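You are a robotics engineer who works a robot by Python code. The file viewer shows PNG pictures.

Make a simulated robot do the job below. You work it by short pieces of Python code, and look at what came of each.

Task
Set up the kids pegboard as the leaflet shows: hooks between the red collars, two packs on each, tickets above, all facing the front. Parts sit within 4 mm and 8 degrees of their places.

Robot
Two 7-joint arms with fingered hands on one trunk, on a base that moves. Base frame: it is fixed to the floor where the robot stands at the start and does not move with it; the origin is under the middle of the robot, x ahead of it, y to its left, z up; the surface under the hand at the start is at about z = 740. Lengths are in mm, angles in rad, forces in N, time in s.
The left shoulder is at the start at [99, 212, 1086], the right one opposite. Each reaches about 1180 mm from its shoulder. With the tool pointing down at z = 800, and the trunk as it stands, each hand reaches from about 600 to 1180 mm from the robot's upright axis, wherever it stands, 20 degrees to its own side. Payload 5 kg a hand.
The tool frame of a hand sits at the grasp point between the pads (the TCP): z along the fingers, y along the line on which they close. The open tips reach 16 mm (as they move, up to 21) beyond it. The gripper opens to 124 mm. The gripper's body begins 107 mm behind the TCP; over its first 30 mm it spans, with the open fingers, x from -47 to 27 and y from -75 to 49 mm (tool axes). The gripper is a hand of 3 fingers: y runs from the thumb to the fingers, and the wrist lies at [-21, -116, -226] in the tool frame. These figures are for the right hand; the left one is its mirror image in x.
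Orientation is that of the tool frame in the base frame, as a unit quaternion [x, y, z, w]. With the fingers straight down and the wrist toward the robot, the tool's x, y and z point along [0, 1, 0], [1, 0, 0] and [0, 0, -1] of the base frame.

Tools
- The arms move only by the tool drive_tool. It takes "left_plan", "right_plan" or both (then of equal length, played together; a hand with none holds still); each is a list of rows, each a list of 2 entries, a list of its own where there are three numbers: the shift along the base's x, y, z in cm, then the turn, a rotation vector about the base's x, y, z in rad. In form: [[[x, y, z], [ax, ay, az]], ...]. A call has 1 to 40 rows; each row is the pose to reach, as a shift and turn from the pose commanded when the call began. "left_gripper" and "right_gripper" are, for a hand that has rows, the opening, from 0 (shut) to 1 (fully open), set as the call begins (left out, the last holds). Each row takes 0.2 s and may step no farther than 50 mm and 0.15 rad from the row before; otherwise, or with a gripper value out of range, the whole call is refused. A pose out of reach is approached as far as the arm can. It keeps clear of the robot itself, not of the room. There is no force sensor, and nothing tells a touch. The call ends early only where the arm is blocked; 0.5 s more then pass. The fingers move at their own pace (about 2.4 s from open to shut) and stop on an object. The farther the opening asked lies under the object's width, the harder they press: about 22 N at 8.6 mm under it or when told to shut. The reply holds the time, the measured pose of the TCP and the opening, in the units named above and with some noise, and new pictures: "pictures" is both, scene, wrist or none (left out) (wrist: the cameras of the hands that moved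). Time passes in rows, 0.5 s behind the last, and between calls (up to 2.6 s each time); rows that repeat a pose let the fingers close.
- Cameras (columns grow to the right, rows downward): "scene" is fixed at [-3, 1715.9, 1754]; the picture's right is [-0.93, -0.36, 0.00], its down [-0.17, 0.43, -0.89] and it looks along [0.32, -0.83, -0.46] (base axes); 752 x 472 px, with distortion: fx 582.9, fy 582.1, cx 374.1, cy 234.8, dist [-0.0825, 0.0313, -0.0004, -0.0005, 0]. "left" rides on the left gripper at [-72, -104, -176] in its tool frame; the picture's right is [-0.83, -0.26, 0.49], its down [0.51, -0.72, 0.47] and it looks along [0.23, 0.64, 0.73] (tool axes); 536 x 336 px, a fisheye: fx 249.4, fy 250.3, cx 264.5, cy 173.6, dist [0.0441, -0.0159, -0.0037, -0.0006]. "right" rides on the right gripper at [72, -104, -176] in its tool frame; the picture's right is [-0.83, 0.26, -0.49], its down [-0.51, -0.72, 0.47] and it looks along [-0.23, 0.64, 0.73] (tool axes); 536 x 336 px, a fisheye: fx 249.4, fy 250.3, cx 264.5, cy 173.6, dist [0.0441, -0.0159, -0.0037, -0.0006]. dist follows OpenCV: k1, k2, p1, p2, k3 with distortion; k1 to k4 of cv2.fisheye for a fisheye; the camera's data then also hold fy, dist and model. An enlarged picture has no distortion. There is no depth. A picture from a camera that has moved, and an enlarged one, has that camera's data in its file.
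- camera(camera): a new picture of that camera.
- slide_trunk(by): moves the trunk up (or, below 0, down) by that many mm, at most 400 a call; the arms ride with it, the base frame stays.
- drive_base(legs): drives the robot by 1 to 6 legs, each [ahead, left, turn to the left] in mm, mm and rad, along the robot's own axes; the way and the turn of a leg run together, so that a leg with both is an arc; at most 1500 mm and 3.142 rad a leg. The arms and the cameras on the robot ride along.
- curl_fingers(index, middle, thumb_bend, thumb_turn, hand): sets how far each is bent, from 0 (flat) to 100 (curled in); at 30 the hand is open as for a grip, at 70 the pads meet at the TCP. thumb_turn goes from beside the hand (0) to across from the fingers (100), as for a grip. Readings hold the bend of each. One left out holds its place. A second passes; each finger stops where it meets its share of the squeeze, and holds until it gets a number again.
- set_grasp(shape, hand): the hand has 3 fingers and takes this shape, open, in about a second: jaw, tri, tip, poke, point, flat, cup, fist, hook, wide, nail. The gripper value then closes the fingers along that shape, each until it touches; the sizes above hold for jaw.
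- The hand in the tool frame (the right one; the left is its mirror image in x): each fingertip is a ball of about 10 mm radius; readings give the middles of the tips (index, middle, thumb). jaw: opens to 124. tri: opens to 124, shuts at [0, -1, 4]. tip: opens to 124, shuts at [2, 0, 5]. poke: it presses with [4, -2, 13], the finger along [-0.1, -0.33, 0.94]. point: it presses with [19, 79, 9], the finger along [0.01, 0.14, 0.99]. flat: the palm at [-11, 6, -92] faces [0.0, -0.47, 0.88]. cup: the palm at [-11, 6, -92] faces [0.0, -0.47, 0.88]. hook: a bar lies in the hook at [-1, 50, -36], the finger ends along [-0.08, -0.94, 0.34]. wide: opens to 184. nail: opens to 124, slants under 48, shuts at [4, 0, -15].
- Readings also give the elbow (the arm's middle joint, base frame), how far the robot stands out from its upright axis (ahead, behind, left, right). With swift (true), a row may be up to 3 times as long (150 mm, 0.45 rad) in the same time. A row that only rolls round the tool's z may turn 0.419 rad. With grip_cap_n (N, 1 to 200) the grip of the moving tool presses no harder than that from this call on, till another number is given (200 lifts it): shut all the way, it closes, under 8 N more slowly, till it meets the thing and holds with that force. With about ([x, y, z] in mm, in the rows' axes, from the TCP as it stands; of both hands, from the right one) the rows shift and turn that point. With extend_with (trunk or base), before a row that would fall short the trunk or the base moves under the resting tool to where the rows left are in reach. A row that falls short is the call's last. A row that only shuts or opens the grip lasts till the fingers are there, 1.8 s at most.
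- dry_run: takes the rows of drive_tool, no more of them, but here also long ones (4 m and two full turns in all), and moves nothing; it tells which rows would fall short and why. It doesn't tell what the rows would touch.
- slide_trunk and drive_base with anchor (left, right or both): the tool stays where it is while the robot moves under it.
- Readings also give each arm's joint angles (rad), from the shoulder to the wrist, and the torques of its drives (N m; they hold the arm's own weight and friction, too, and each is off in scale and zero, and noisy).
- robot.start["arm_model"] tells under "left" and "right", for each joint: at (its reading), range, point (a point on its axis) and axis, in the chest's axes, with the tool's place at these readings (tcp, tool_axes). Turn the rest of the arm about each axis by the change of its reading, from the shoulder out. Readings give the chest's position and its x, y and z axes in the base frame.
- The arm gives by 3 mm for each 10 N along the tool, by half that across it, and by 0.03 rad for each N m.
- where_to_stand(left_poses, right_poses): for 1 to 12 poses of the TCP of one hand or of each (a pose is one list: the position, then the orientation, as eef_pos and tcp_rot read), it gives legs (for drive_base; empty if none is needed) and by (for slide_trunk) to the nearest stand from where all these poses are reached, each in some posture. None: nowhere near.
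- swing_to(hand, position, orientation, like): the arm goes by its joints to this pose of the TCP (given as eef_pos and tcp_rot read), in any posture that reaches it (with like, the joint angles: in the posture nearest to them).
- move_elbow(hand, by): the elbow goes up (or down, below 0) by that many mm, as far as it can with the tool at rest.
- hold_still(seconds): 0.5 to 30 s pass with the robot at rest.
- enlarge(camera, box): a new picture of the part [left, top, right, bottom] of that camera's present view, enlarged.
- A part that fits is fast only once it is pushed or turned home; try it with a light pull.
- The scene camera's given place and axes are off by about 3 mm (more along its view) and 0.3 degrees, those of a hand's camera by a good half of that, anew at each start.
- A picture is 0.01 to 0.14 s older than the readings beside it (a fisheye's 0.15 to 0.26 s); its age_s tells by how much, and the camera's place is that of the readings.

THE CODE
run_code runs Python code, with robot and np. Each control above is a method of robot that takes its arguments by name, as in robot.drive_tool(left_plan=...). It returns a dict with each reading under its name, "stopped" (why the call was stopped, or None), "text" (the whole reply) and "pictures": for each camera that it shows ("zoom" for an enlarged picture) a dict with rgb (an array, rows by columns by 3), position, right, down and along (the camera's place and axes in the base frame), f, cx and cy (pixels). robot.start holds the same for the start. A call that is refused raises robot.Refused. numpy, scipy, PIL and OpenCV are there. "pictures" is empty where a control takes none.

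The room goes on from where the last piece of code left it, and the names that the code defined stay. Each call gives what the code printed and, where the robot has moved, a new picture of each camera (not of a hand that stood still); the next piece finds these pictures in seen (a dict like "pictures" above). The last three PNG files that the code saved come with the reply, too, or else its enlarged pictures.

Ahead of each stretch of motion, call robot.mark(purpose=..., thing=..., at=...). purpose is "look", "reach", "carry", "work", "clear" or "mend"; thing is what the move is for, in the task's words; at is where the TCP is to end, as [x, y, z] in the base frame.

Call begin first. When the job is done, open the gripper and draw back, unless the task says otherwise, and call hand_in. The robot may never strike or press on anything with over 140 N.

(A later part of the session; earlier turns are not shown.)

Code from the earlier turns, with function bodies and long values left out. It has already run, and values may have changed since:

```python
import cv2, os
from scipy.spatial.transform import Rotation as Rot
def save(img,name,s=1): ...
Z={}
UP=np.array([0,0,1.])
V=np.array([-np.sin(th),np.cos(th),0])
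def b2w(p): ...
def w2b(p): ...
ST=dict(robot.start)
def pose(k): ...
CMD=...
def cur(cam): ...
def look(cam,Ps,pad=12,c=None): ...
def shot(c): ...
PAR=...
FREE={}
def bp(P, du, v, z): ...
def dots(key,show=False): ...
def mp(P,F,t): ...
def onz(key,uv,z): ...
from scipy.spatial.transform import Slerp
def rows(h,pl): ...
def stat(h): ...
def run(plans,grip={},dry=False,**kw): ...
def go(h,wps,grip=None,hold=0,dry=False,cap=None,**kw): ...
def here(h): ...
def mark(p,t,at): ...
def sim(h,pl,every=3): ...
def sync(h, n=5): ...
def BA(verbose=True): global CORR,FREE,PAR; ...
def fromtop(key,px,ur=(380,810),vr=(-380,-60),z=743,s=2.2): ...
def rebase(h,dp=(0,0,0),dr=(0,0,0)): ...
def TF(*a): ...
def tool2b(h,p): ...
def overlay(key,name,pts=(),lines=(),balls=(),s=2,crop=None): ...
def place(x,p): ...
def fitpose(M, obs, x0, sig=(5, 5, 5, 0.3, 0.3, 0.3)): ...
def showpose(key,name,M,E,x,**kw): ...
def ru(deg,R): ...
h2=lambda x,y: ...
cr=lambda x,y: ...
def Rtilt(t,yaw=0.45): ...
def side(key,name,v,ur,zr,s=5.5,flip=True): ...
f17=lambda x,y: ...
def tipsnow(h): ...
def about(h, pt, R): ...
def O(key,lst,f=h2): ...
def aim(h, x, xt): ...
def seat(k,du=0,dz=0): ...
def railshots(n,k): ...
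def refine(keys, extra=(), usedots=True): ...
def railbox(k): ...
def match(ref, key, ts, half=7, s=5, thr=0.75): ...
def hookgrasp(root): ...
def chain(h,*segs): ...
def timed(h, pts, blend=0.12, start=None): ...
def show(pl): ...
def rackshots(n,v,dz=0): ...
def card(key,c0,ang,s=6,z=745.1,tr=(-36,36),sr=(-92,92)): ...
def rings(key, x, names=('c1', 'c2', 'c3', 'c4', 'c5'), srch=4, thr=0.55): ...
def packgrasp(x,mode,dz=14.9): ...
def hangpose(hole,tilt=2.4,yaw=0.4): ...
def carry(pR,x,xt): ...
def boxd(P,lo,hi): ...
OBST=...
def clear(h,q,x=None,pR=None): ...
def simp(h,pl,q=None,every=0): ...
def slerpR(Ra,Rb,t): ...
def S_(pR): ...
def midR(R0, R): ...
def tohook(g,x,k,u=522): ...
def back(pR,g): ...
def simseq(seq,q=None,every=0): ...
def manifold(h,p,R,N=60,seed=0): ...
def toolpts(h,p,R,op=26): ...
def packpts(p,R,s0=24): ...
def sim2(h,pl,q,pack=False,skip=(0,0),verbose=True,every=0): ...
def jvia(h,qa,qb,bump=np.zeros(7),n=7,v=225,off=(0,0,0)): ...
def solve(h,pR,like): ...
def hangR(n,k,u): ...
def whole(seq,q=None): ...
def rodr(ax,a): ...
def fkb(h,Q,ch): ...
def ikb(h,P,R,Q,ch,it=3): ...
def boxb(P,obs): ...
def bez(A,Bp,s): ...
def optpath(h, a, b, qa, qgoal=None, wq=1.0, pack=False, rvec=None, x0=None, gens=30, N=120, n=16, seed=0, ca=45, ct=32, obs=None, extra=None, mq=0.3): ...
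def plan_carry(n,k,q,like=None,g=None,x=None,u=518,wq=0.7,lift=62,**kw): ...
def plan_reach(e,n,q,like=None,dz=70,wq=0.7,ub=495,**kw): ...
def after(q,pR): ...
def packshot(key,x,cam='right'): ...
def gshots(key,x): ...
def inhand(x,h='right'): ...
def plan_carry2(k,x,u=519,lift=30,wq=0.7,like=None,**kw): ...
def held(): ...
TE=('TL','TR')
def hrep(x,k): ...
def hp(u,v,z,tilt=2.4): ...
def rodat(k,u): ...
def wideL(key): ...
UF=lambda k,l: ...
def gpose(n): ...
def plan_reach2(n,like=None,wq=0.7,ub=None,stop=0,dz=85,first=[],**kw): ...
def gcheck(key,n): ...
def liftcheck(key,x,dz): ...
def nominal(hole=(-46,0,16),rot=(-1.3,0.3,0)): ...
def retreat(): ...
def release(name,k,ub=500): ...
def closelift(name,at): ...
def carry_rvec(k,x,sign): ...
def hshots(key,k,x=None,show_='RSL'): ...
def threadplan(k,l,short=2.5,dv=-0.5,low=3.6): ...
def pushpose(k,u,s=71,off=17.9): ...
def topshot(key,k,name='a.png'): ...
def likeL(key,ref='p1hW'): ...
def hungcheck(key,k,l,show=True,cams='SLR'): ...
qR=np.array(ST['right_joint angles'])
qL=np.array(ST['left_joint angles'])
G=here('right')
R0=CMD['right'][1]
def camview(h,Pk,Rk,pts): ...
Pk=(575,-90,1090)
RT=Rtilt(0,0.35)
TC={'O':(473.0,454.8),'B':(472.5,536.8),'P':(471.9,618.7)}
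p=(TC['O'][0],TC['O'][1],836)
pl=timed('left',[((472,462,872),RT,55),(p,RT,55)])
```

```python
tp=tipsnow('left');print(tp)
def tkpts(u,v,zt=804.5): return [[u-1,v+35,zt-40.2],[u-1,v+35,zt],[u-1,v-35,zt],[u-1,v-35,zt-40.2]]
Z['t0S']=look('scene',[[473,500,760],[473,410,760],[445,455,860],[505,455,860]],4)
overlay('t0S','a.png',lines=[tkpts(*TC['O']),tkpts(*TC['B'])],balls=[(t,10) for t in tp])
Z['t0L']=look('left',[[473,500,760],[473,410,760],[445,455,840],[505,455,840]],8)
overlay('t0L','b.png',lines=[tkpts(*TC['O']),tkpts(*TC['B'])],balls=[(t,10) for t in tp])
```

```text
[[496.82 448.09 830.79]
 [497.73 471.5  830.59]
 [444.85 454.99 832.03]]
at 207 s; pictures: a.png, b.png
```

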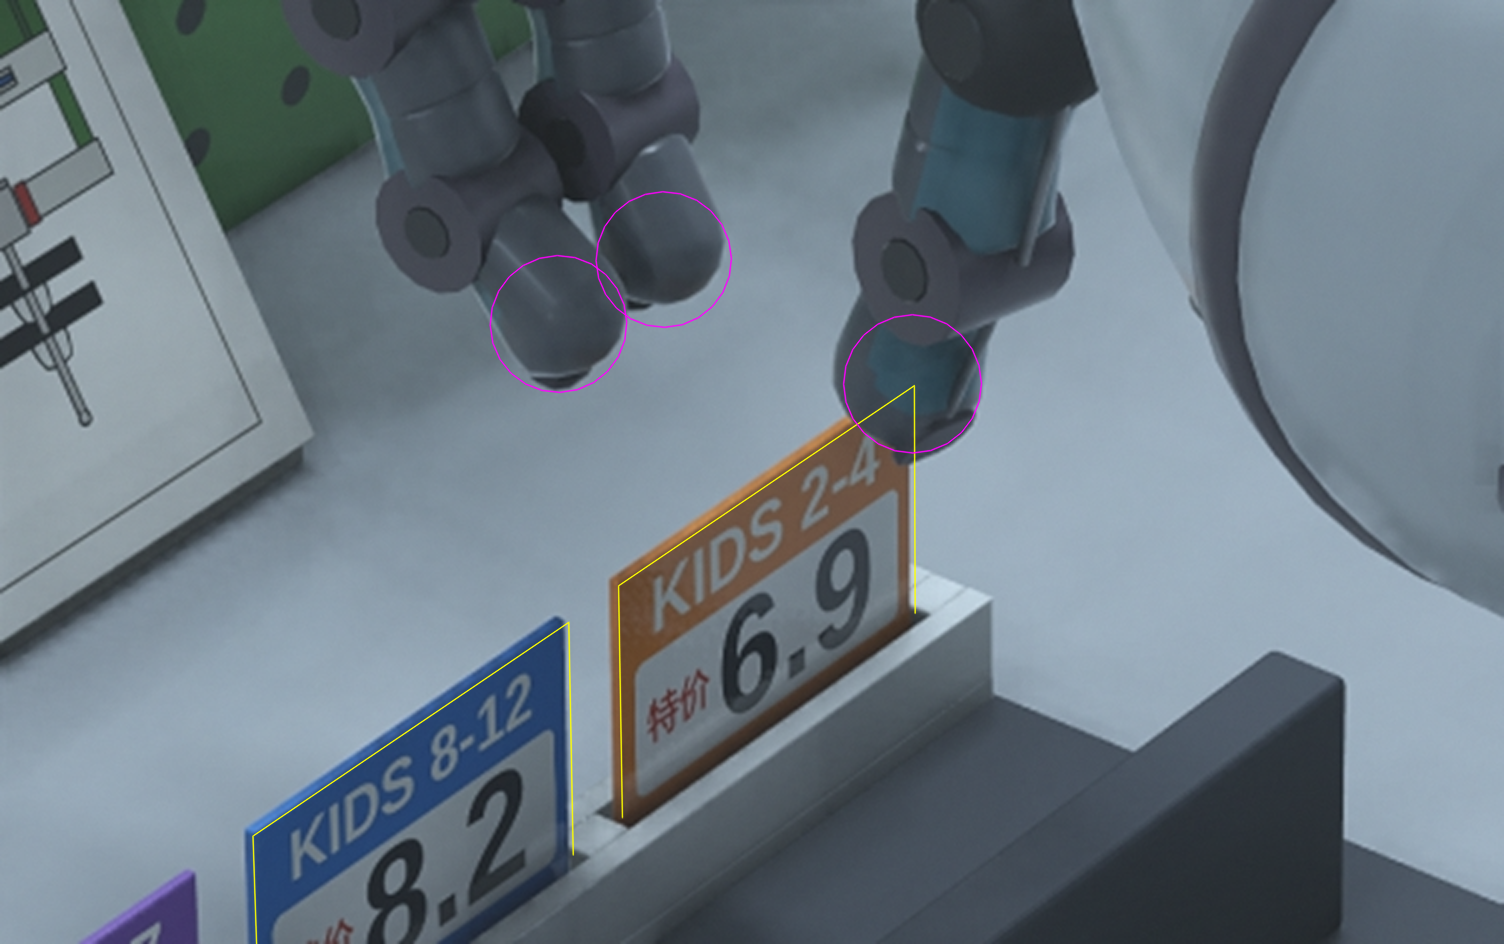

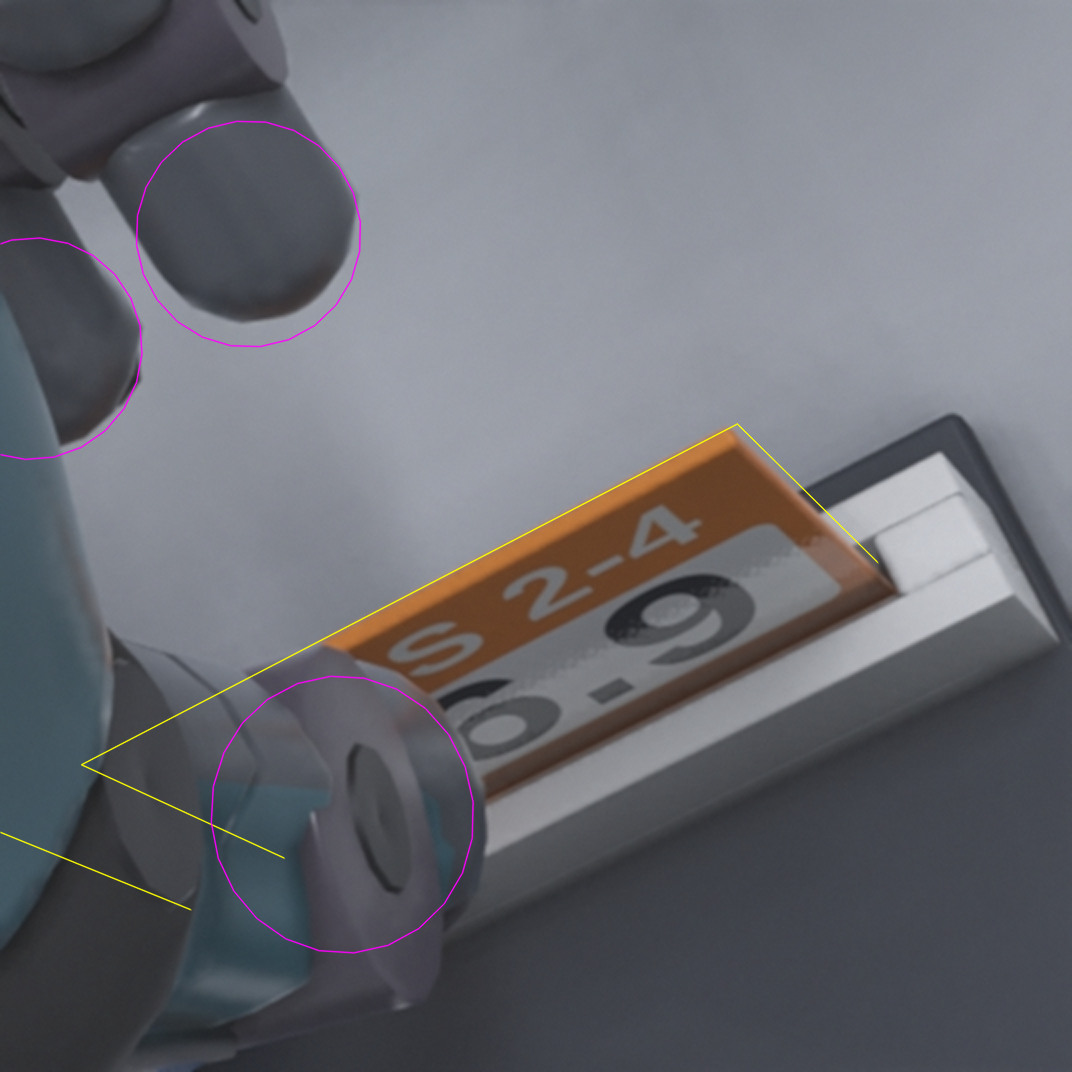

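```python
G=np.array([473.4,454.3,796.0])
pl=timed('left',[(G,None,70)])
r=run({'left':pl})
print(tipsnow('left'))
r=run({'left':[CMD['left']]*2},{'left':0},grip_cap_n=12)
tp=tipsnow('left');print(tp,ST['left_fingertips'])
Z['t1S']=look('scene',[[473,500,760],[473,410,760],[445,455,830],[505,455,830]],4)
overlay('t1S','a.png',lines=[tkpts(*TC['O']),tkpts(*TC['B'])],balls=[(t,10) for t in tp])
Z['t1L']=look('left',[[473,500,760],[473,410,760],[445,455,810],[505,455,810],[473,410,810]],8)
overlay('t1L','b.png',lines=[tkpts(*TC['O']),tkpts(*TC['B'])],balls=[(t,10) for t in tp])
```

```text
left t 208.2 cmd [473.4 454.3 796. ] err [-0.52  0.08  0.1 ] rot [-4.78 -6.42  0.19] open 30.6 q [ 0.69  0.93 -0.62  2.06  0.5  -1.15  0.75] elb [  -9.  725. 1002.]
[[497.56 446.92 791.29]
 [498.51 470.32 791.09]
 [445.6  453.9  792.53]]
left t 210.1 cmd [473.4 454.3 796. ] err [-0.42  0.43  0.4 ] rot [-1.98 -6.01  0.19] open 0.0 q [ 0.69  0.93 -0.62  2.06  0.5  -1.15  0.75] elb [ -10.  728. 1006.]
[[481.06 446.57 792.66]
 [480.22 470.46 791.21]
 [464.41 454.17 793.45]] [[-8.2, 8.0, 3.8], [15.7, 7.3, 5.2], [-0.5, -8.6, 2.9]]
at 210 s; pictures: scene, left, a.png, b.png
```

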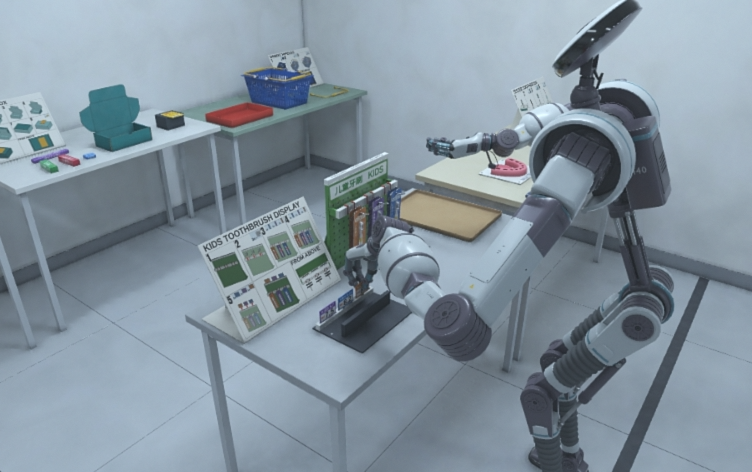

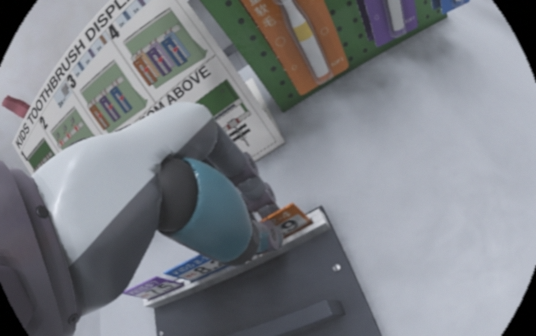

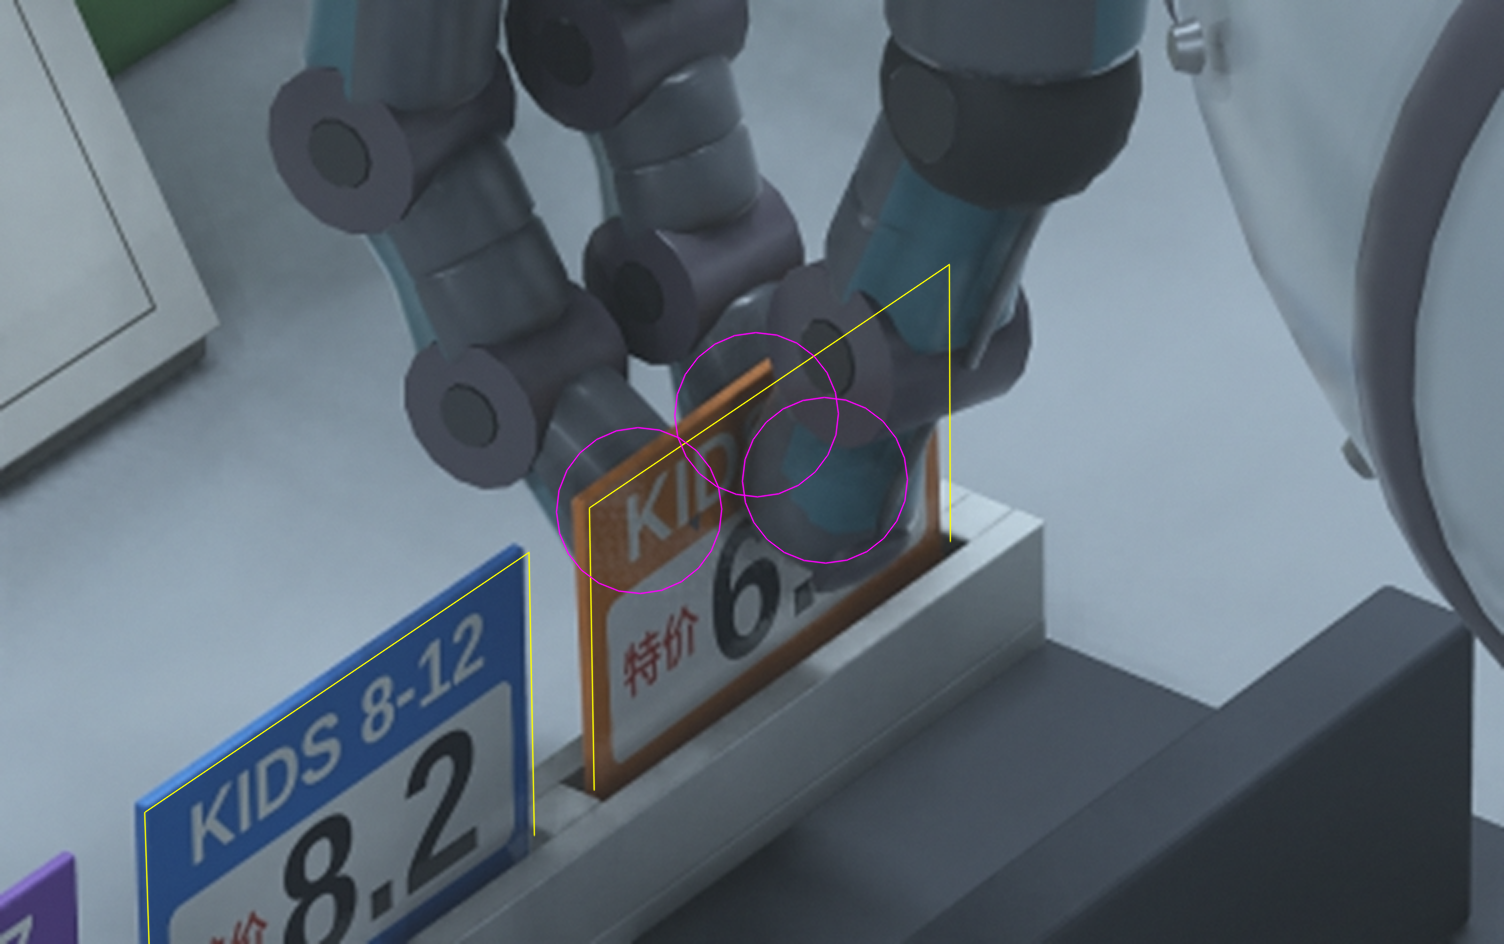

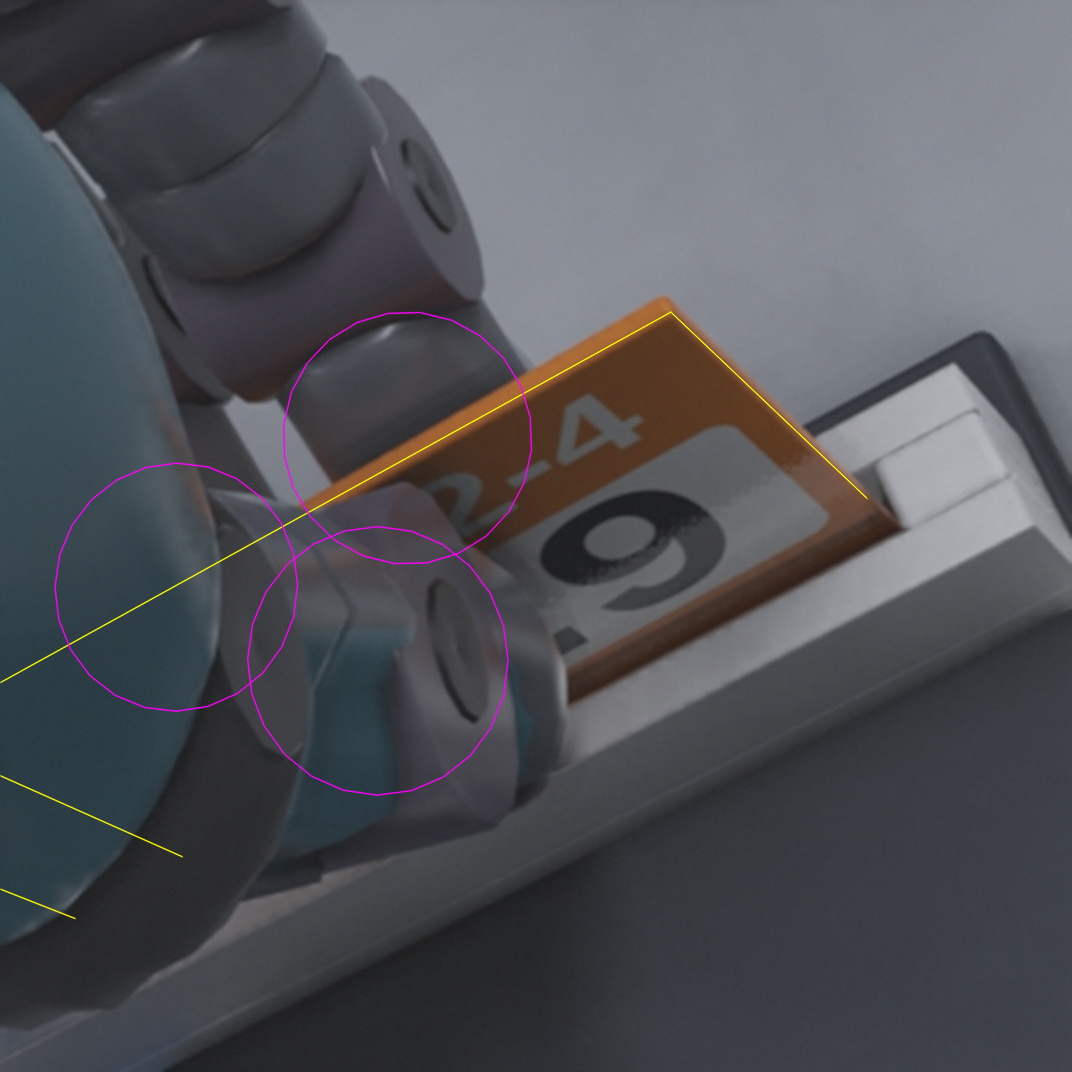

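```python
SL=[bp(PAR,PAR['us'],PAR['vc']+100*(1-k),PAR['zs']) for k in range(3)];print(SL)
def tkclear(pl,skip=(0,0)):
    w=(1e9,'',0)
    for i,(p,R) in enumerate(pl):
        if i<skip[0] or i>=len(pl)-skip[1]: continue
        P=np.array([w2b(p+R@np.array([a,0,b])) for a in(-36,0,36) for b in (48,20)])
        for k,(lo,hi) in OBST.items(): w=min(w,(boxd(P,lo,hi).min(),k,i))
    print('ticket clear %.0f %s r%d'%w)
G=here('left');RS=Rtilt(0,0.4)
H=np.array([SL[0][0]+0.8,SL[0][1]-0.5,1135.])
pl=timed('left',[(G+[0,0,22],None,45),(G+[0,0,60],None,140),((520,425,1030),RS,220),((595,378,1150),RS,220),(H+[-6,4,18],RS,200),(H,RS,70)])
pl+=[pl[-1]]
q,_=sim2('left',pl,np.array(ST['left_joint angles']),skip=(4,0));tkclear(pl,(4,3));show(pl)
mark('carry','orange ticket',(H[0],H[1],1110))
r=run({'left':pl})
tp=tipsnow('left');print(tp,ST['left_fingertips'])
```

```text
[array([ 660.95,  338.19, 1077.95]), array([ 661.65,  238.19, 1077.95]), array([ 662.36,  138.19, 1077.95])]
n 18 err 0.0 margin 0.24 dq 0.09 | arm 73 hand-tickets r0 | tool 45 fing-board r16 q [ 1.48  0.54 -0.69  1.77  0.73 -1.72  0.65] elb [ 275.  604. 1110.]
ticket clear 17 board r14
18 rows [(473, 454, 800), (473, 454, 808), (473, 454, 820), (474, 454, 841), (479, 451, 874), (489, 445, 913), (499, 438, 953), (510, 431, 993), (524, 423, 1031), (543, 411, 1067), (564, 397, 1101), (586, 384, 1132), (614, 367, 1149), (642, 350, 1151), (657, 341, 1144), (661, 338, 1137), (662, 338, 1135), (662, 338, 1135)]
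left t 213.9 cmd [ 661.75  337.69 1135.  ] err [1.61 1.53 1.7 ] rot [ 3.21 -2.39  0.91] open 0.0 q [ 1.48  0.53 -0.7   1.77  0.72 -1.72  0.65] elb [ 275.  604. 1109.]
[[ 671.13  330.89 1132.29]
 [ 669.66  353.38 1132.06]
 [ 654.48  337.76 1133.17]] [[-8.4, 7.7, 4.4], [14.1, 6.4, 4.7], [-1.4, -8.9, 3.5]]
at 214 s; pictures: scene, left
```

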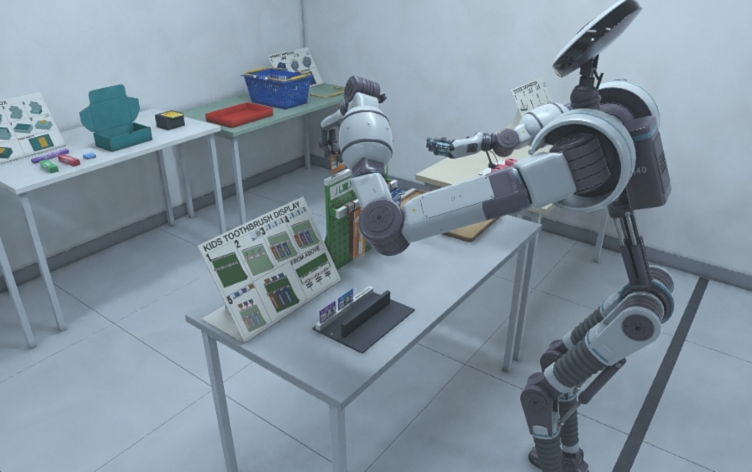

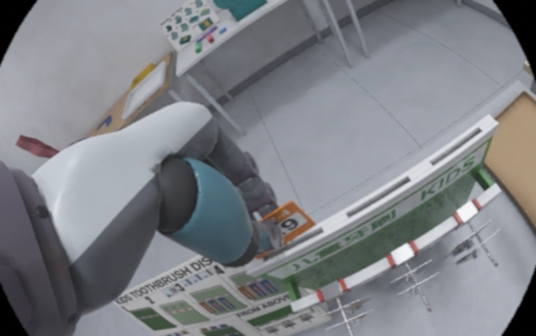

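```python
def slotlines(k,w=None):
    w=w or PAR['sw']/2;vc=PAR['vc']+100*(1-k);s=PAR['sl']
    return [[bp(PAR,PAR['us']+a*w,vc+b*s,PAR['zs']) for a,b in[(-1,-1),(-1,1),(1,1),(1,-1),(-1,-1)]]]
def tkshots(key,k,x=None,names=('a.png','b.png','c.png')):
    c=SL[k]
    Z[key+'S']=look('scene',[c+[-12,46,-8],c+[12,46,66],c+[-12,-46,-8],c+[0,-46,66]],2)
    Z[key+'L']=look('left',[c+[-12,40,-8],c+[12,10,0],c+[-12,-48,-8],c+[12,-48,0],c+[0,-44,66],c+[0,0,66]],4)
    Z[key+'R']=look('right',[c+[-12,46,-14],c+[12,46,66],c+[-12,-46,-14],c+[12,-46,66]],4)
    tkshow(key,k,x,names)
def tkshow(key,k,x=None,names=('a.png','b.png','c.png')):
    for s,n in zip('SLR',names):
        overlay(key+s,n,lines=slotlines(k)+([[place(x,TM[a]) for a in e] for e in TE] if x is not None else []))
# ticket model: origin at the middle of its bottom edge, mid-thickness
TW,TH,TT=35.0,56.0,1.0
TM={'bl':(-TT,TW,0),'br':(-TT,-TW,0),'tl':(-TT,TW,TH),'tr':(-TT,-TW,TH),'bl2':(TT,TW,0),'br2':(TT,-TW,0),'tl2':(TT,TW,TH),'tr2':(TT,-TW,TH)}
TE=[['bl','tl','tr','br','bl']]
tkshots('o1',0)
```

```text
at 214 s; pictures: a.png, b.png, c.png
```

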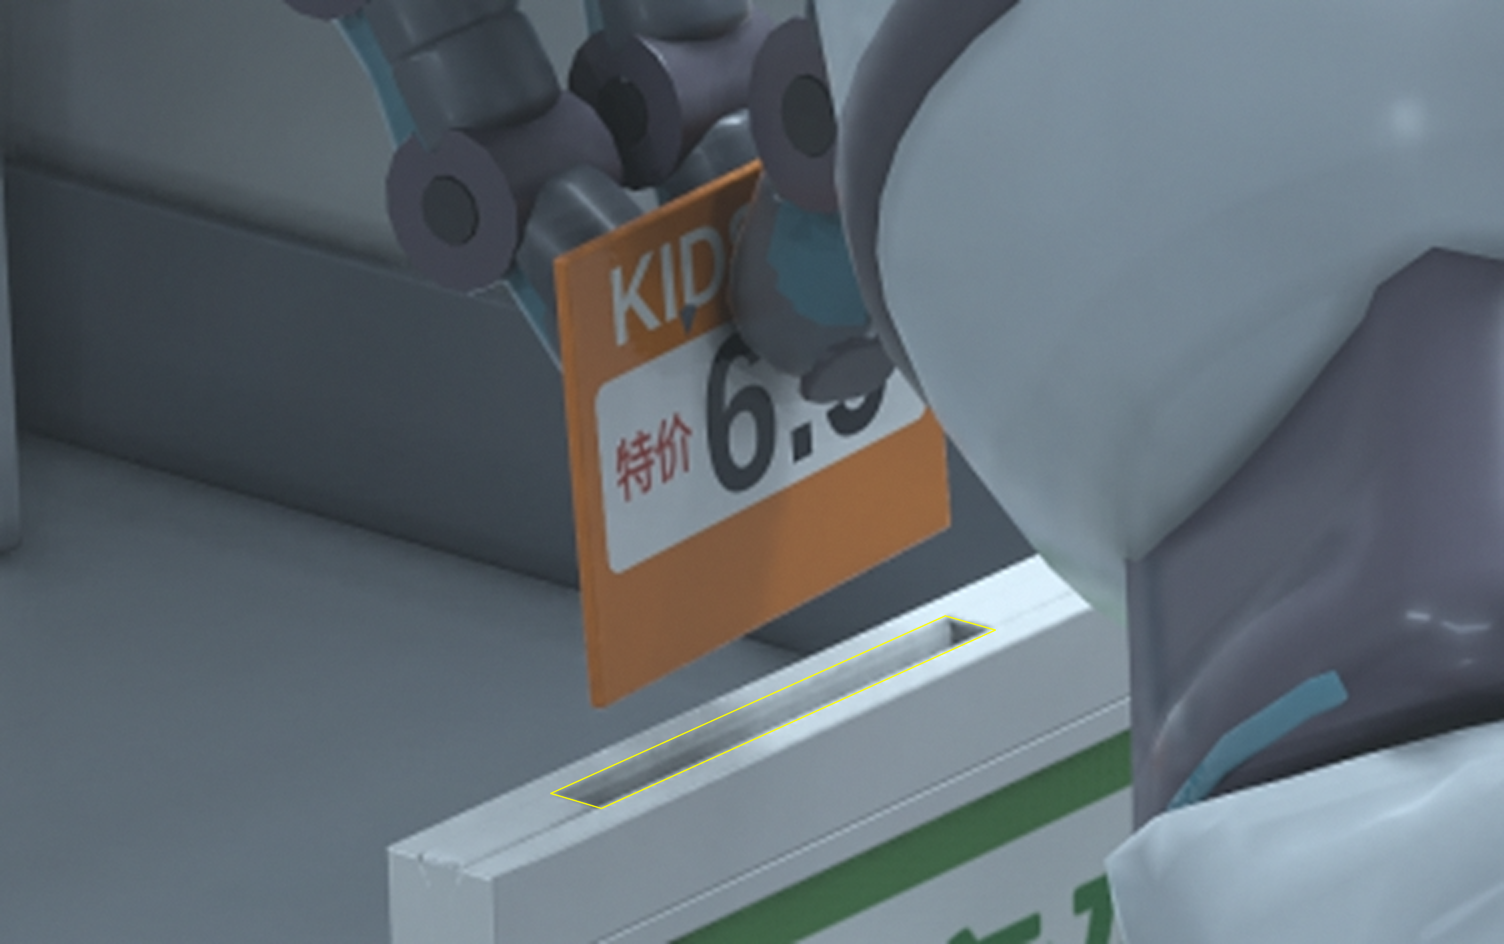

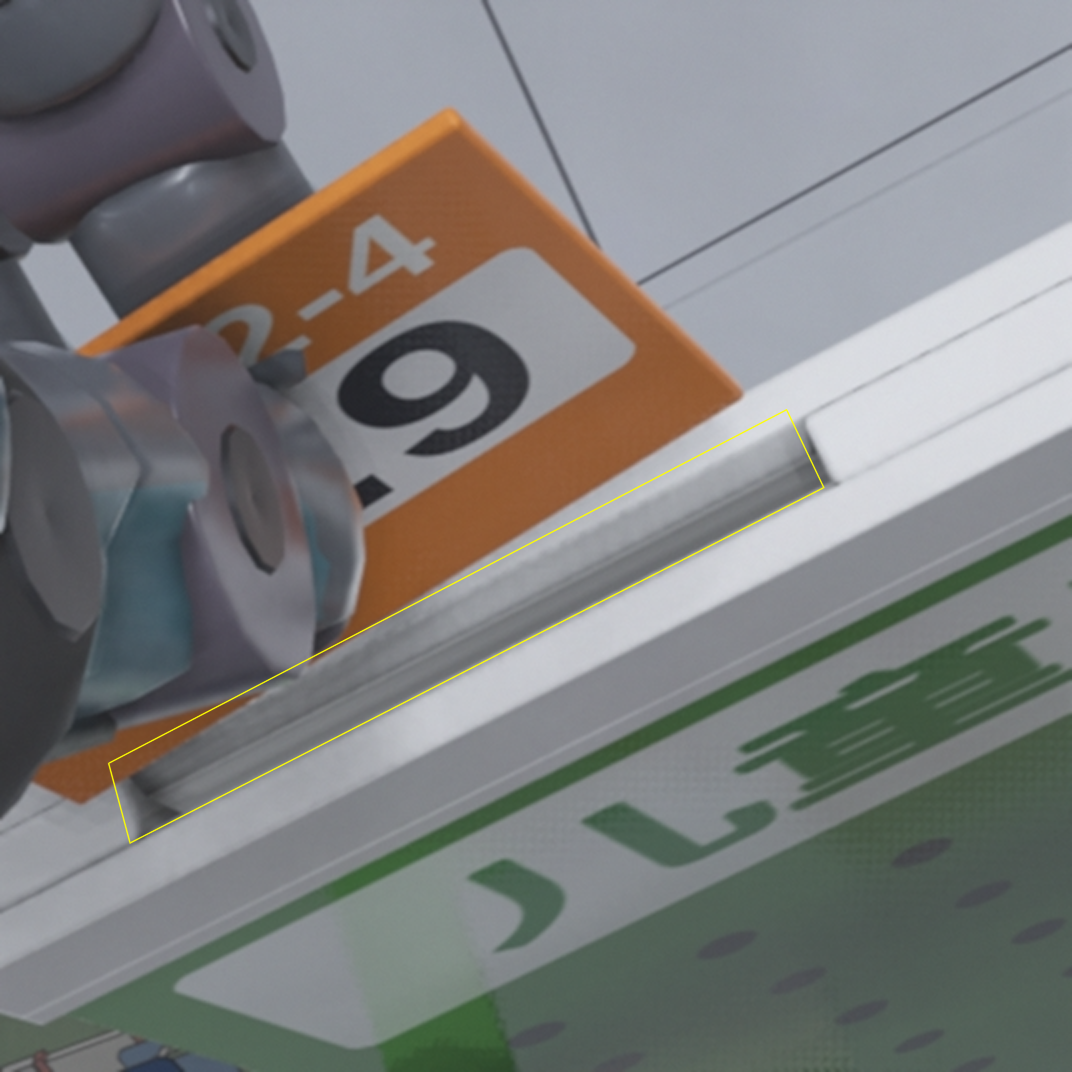

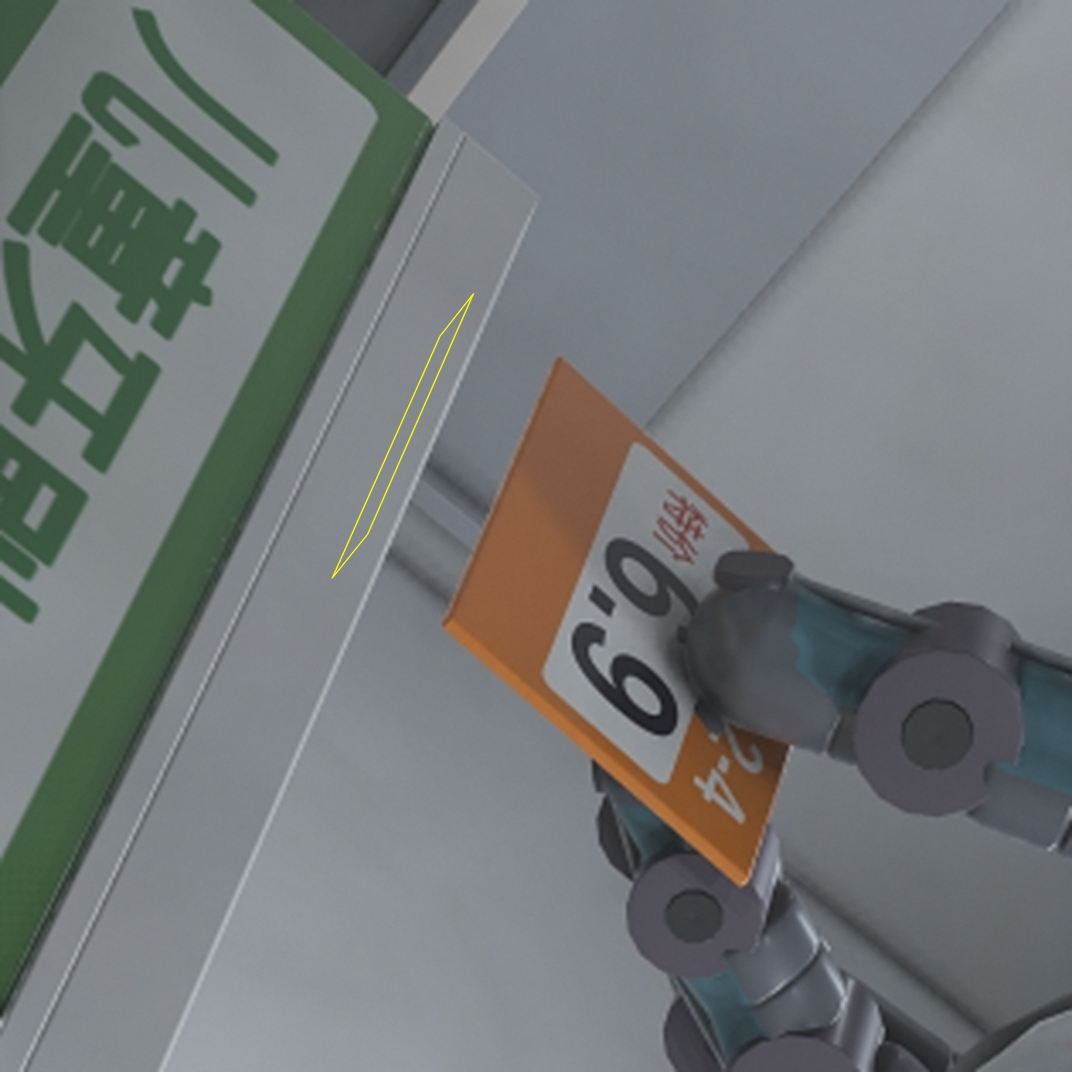

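```python
Z['rpB']=look('right',[[655,398,780],[655,78,780],[655,78,1080],[655,398,1080]],4)
ob=refine('rpB');print(shot(Z['rpB']),shot(Z['o1R']))
dots('rpB',True)
overlay('rpB','a.png',pts=[mp(PAR,FREE,o[1]) for o in ob])
```

```text
['rpB'] 27 corr [0.73 2.13 1.62] [-1.46  1.09 -1.03] rms 0.10 []
right331.0_-298.4_1011.4 right331.0_-298.4_1011.4
at 214 s; pictures: rpB_d.png, a.png
```

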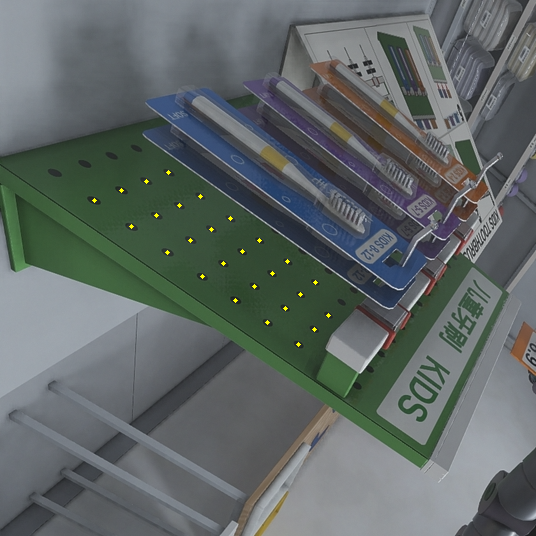

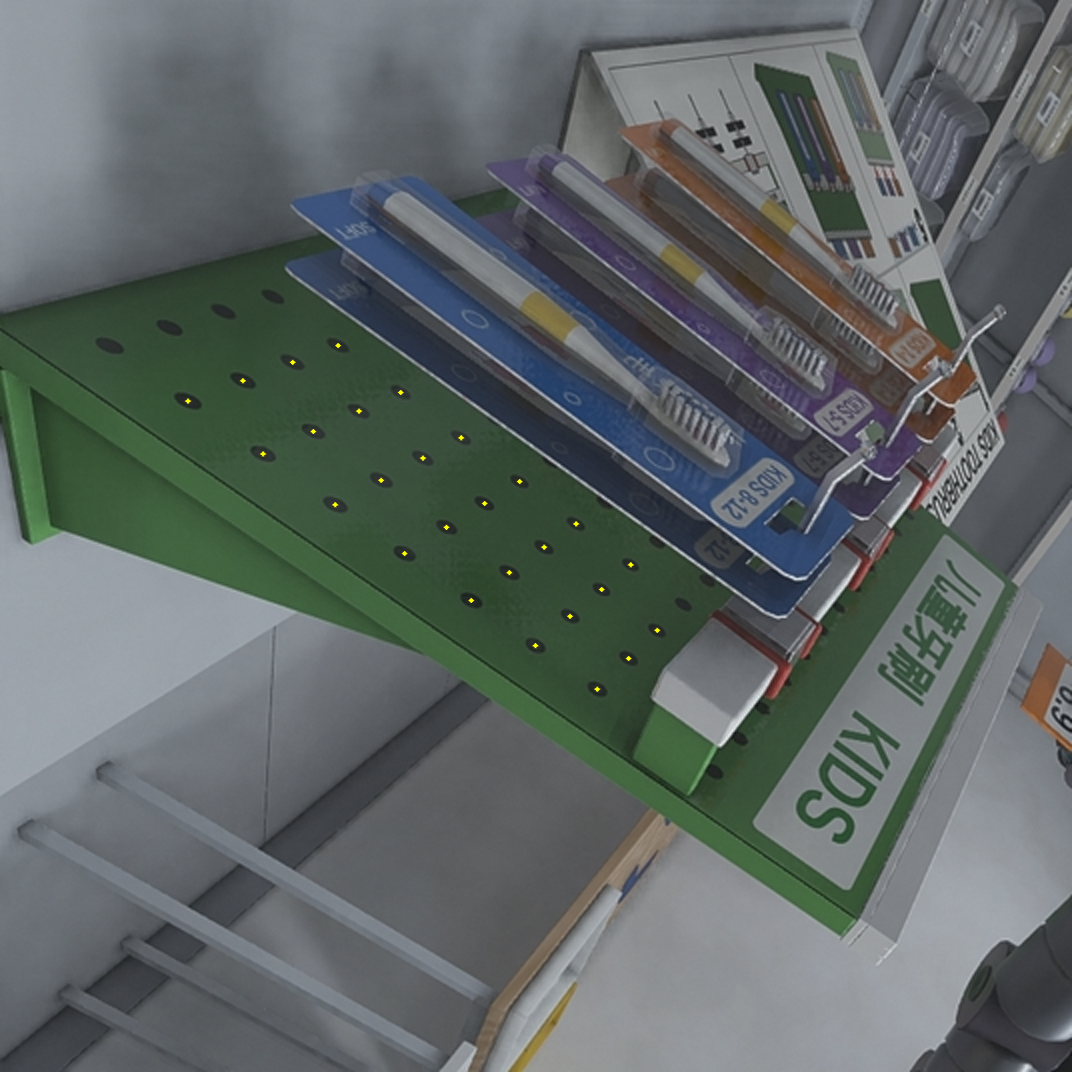

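```python
def crops(items,name,r=22,s=10):
    # items: (key,(x,y) in 2x pixels); a strip of close crops with a cross at each point
    out=[]
    for key,uv in items:
        x,y=h2(*uv);M=np.array([[s,0,r*s-x*s],[0,s,r*s-y*s]],float)
        im=cv2.warpAffine(np.ascontiguousarray(Z[key]['rgb']),M,(2*r*s,2*r*s),flags=cv2.INTER_CUBIC)
        im=np.clip((im.astype(float)-im.min())*255/max(1,im.max()-im.min()),0,255).astype(np.uint8).copy()
        cv2.drawMarker(im,(r*s,r*s),(255,255,0),cv2.MARKER_CROSS,14,1);cv2.putText(im,'%s %s'%(key,uv),(4,14),0,0.45,(255,255,0),1);out.append(im)
    while len(out)%4: out.append(np.zeros_like(out[0]))
    save(np.vstack([np.hstack(out[i:i+4]) for i in range(0,len(out),4)]),name)
crops([('o1L',(803,420)),('o1L',(836,483)),('o1L',(131,778)),('o1L',(150,835)),('o1L',(459,121)),('o1L',(742,396)),('o1L',(81,803)),('o1S',(565,262)),('o1S',(599,709)),('o1S',(949,524)),('o1S',(601,808)),('o1S',(950,617))],'a.png',r=18)
```

```text
at 214 s; pictures: a.png
```

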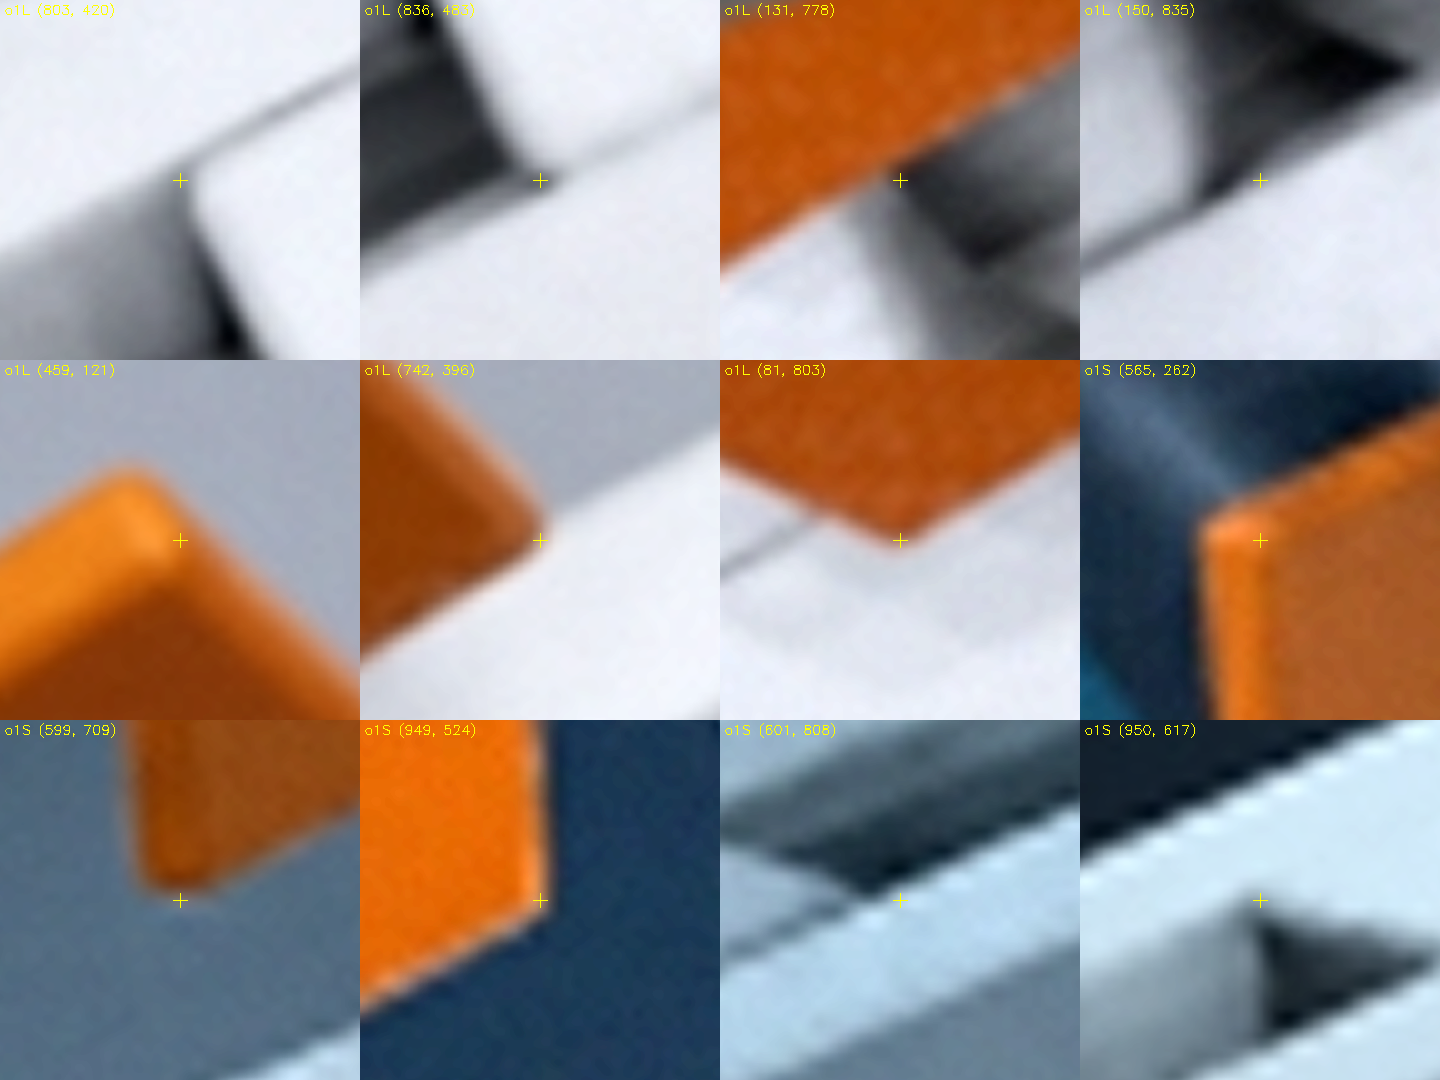

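```python
SW=3.6
for k in range(3):
    vc=PAR['vc']+100*(1-k)
    for nm,a,b in [('lf',-1,1),('lb',1,1),('rf',-1,-1),('rb',1,-1)]: FREE['s%d%s'%(k,nm)]=bp(PAR,PAR['us']+a*SW,vc+b*PAR['sl'],PAR['zs'])
for nm,uv in [('rb',(802,418)),('rf',(835,484)),('lf',(138,842))]: print(nm,onz('o1L',h2(*uv),PAR['zs']),FREE['s0'+nm])
for nm,uv in [('rb',(949,617)),('rf',(992,629)),('lf',(598,808)),('lb',(558,796))]: print(nm,onz('o1S',h2(*uv),PAR['zs']),FREE['s0'+nm])
refine('o1L',[('o1L',('f','s0'+n),h2(*uv)) for n,uv in [('rb',(802,418)),('rf',(835,484)),('lf',(138,842))]],usedots=False)
print(TF('o1S',h2(599,709),'o1L',h2(81,804),'o1R',h2(559,357)),TF('o1S',h2(950,525),'o1L',h2(743,396),'o1R',h2(449,617)),TF('o1L',h2(459,122),'o1R',h2(749,877)))
ob=O('o1S',[('tl',(565,262)),('bl',(599,709)),('br',(950,525))])+O('o1L',[('tr',(459,122)),('br',(743,396)),('bl',(81,804))])+O('o1R',[('bl',(559,357)),('br',(449,617)),('tr',(749,877))])
xo=fitpose(TM,ob,[661,338,1088,0,0,0])
tkshow('o1',0,xo)
```

```text
rb [ 663.73  301.14 1077.95] [ 664.8   302.08 1077.95]
rf [ 657.08  300.99 1077.95] [ 657.6   302.03 1077.95]
lf [ 656.47  373.46 1077.95] [ 657.09  374.3  1077.95]
rb [ 664.36  302.18 1077.95] [ 664.8   302.08 1077.95]
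rf [ 657.7   302.09 1077.95] [ 657.6   302.03 1077.95]
lf [ 657.04  374.52 1077.95] [ 657.09  374.3  1077.95]
lb [ 663.24  374.53 1077.95] [ 664.29  374.35 1077.95]
['o1L'] 3 corr [-0.27  1.15 -0.12] [-0.65 -0.09  0.2 ] rms 0.27 [0.37 0.25 0.1 ]
(array([ 657.64,  372.96, 1090.43]), array([0.7, 0.2, 0.9])) (array([ 662.59,  303.57, 1091.23]), array([0.7, 0.1, 0.7])) (array([ 665.01,  303.87, 1145.95]), array([0.1, 0.1]))
pos [ 661.28  338.32 1090.06] rot deg [-0.64  2.1   4.18] sd [0.26 0.27 0.3 ] [0.35 0.51 0.37] res [1.31 0.13 0.04 0.3  0.32 0.12 1.5  1.4  0.49]
at 214 s; pictures: a.png, b.png, c.png
```

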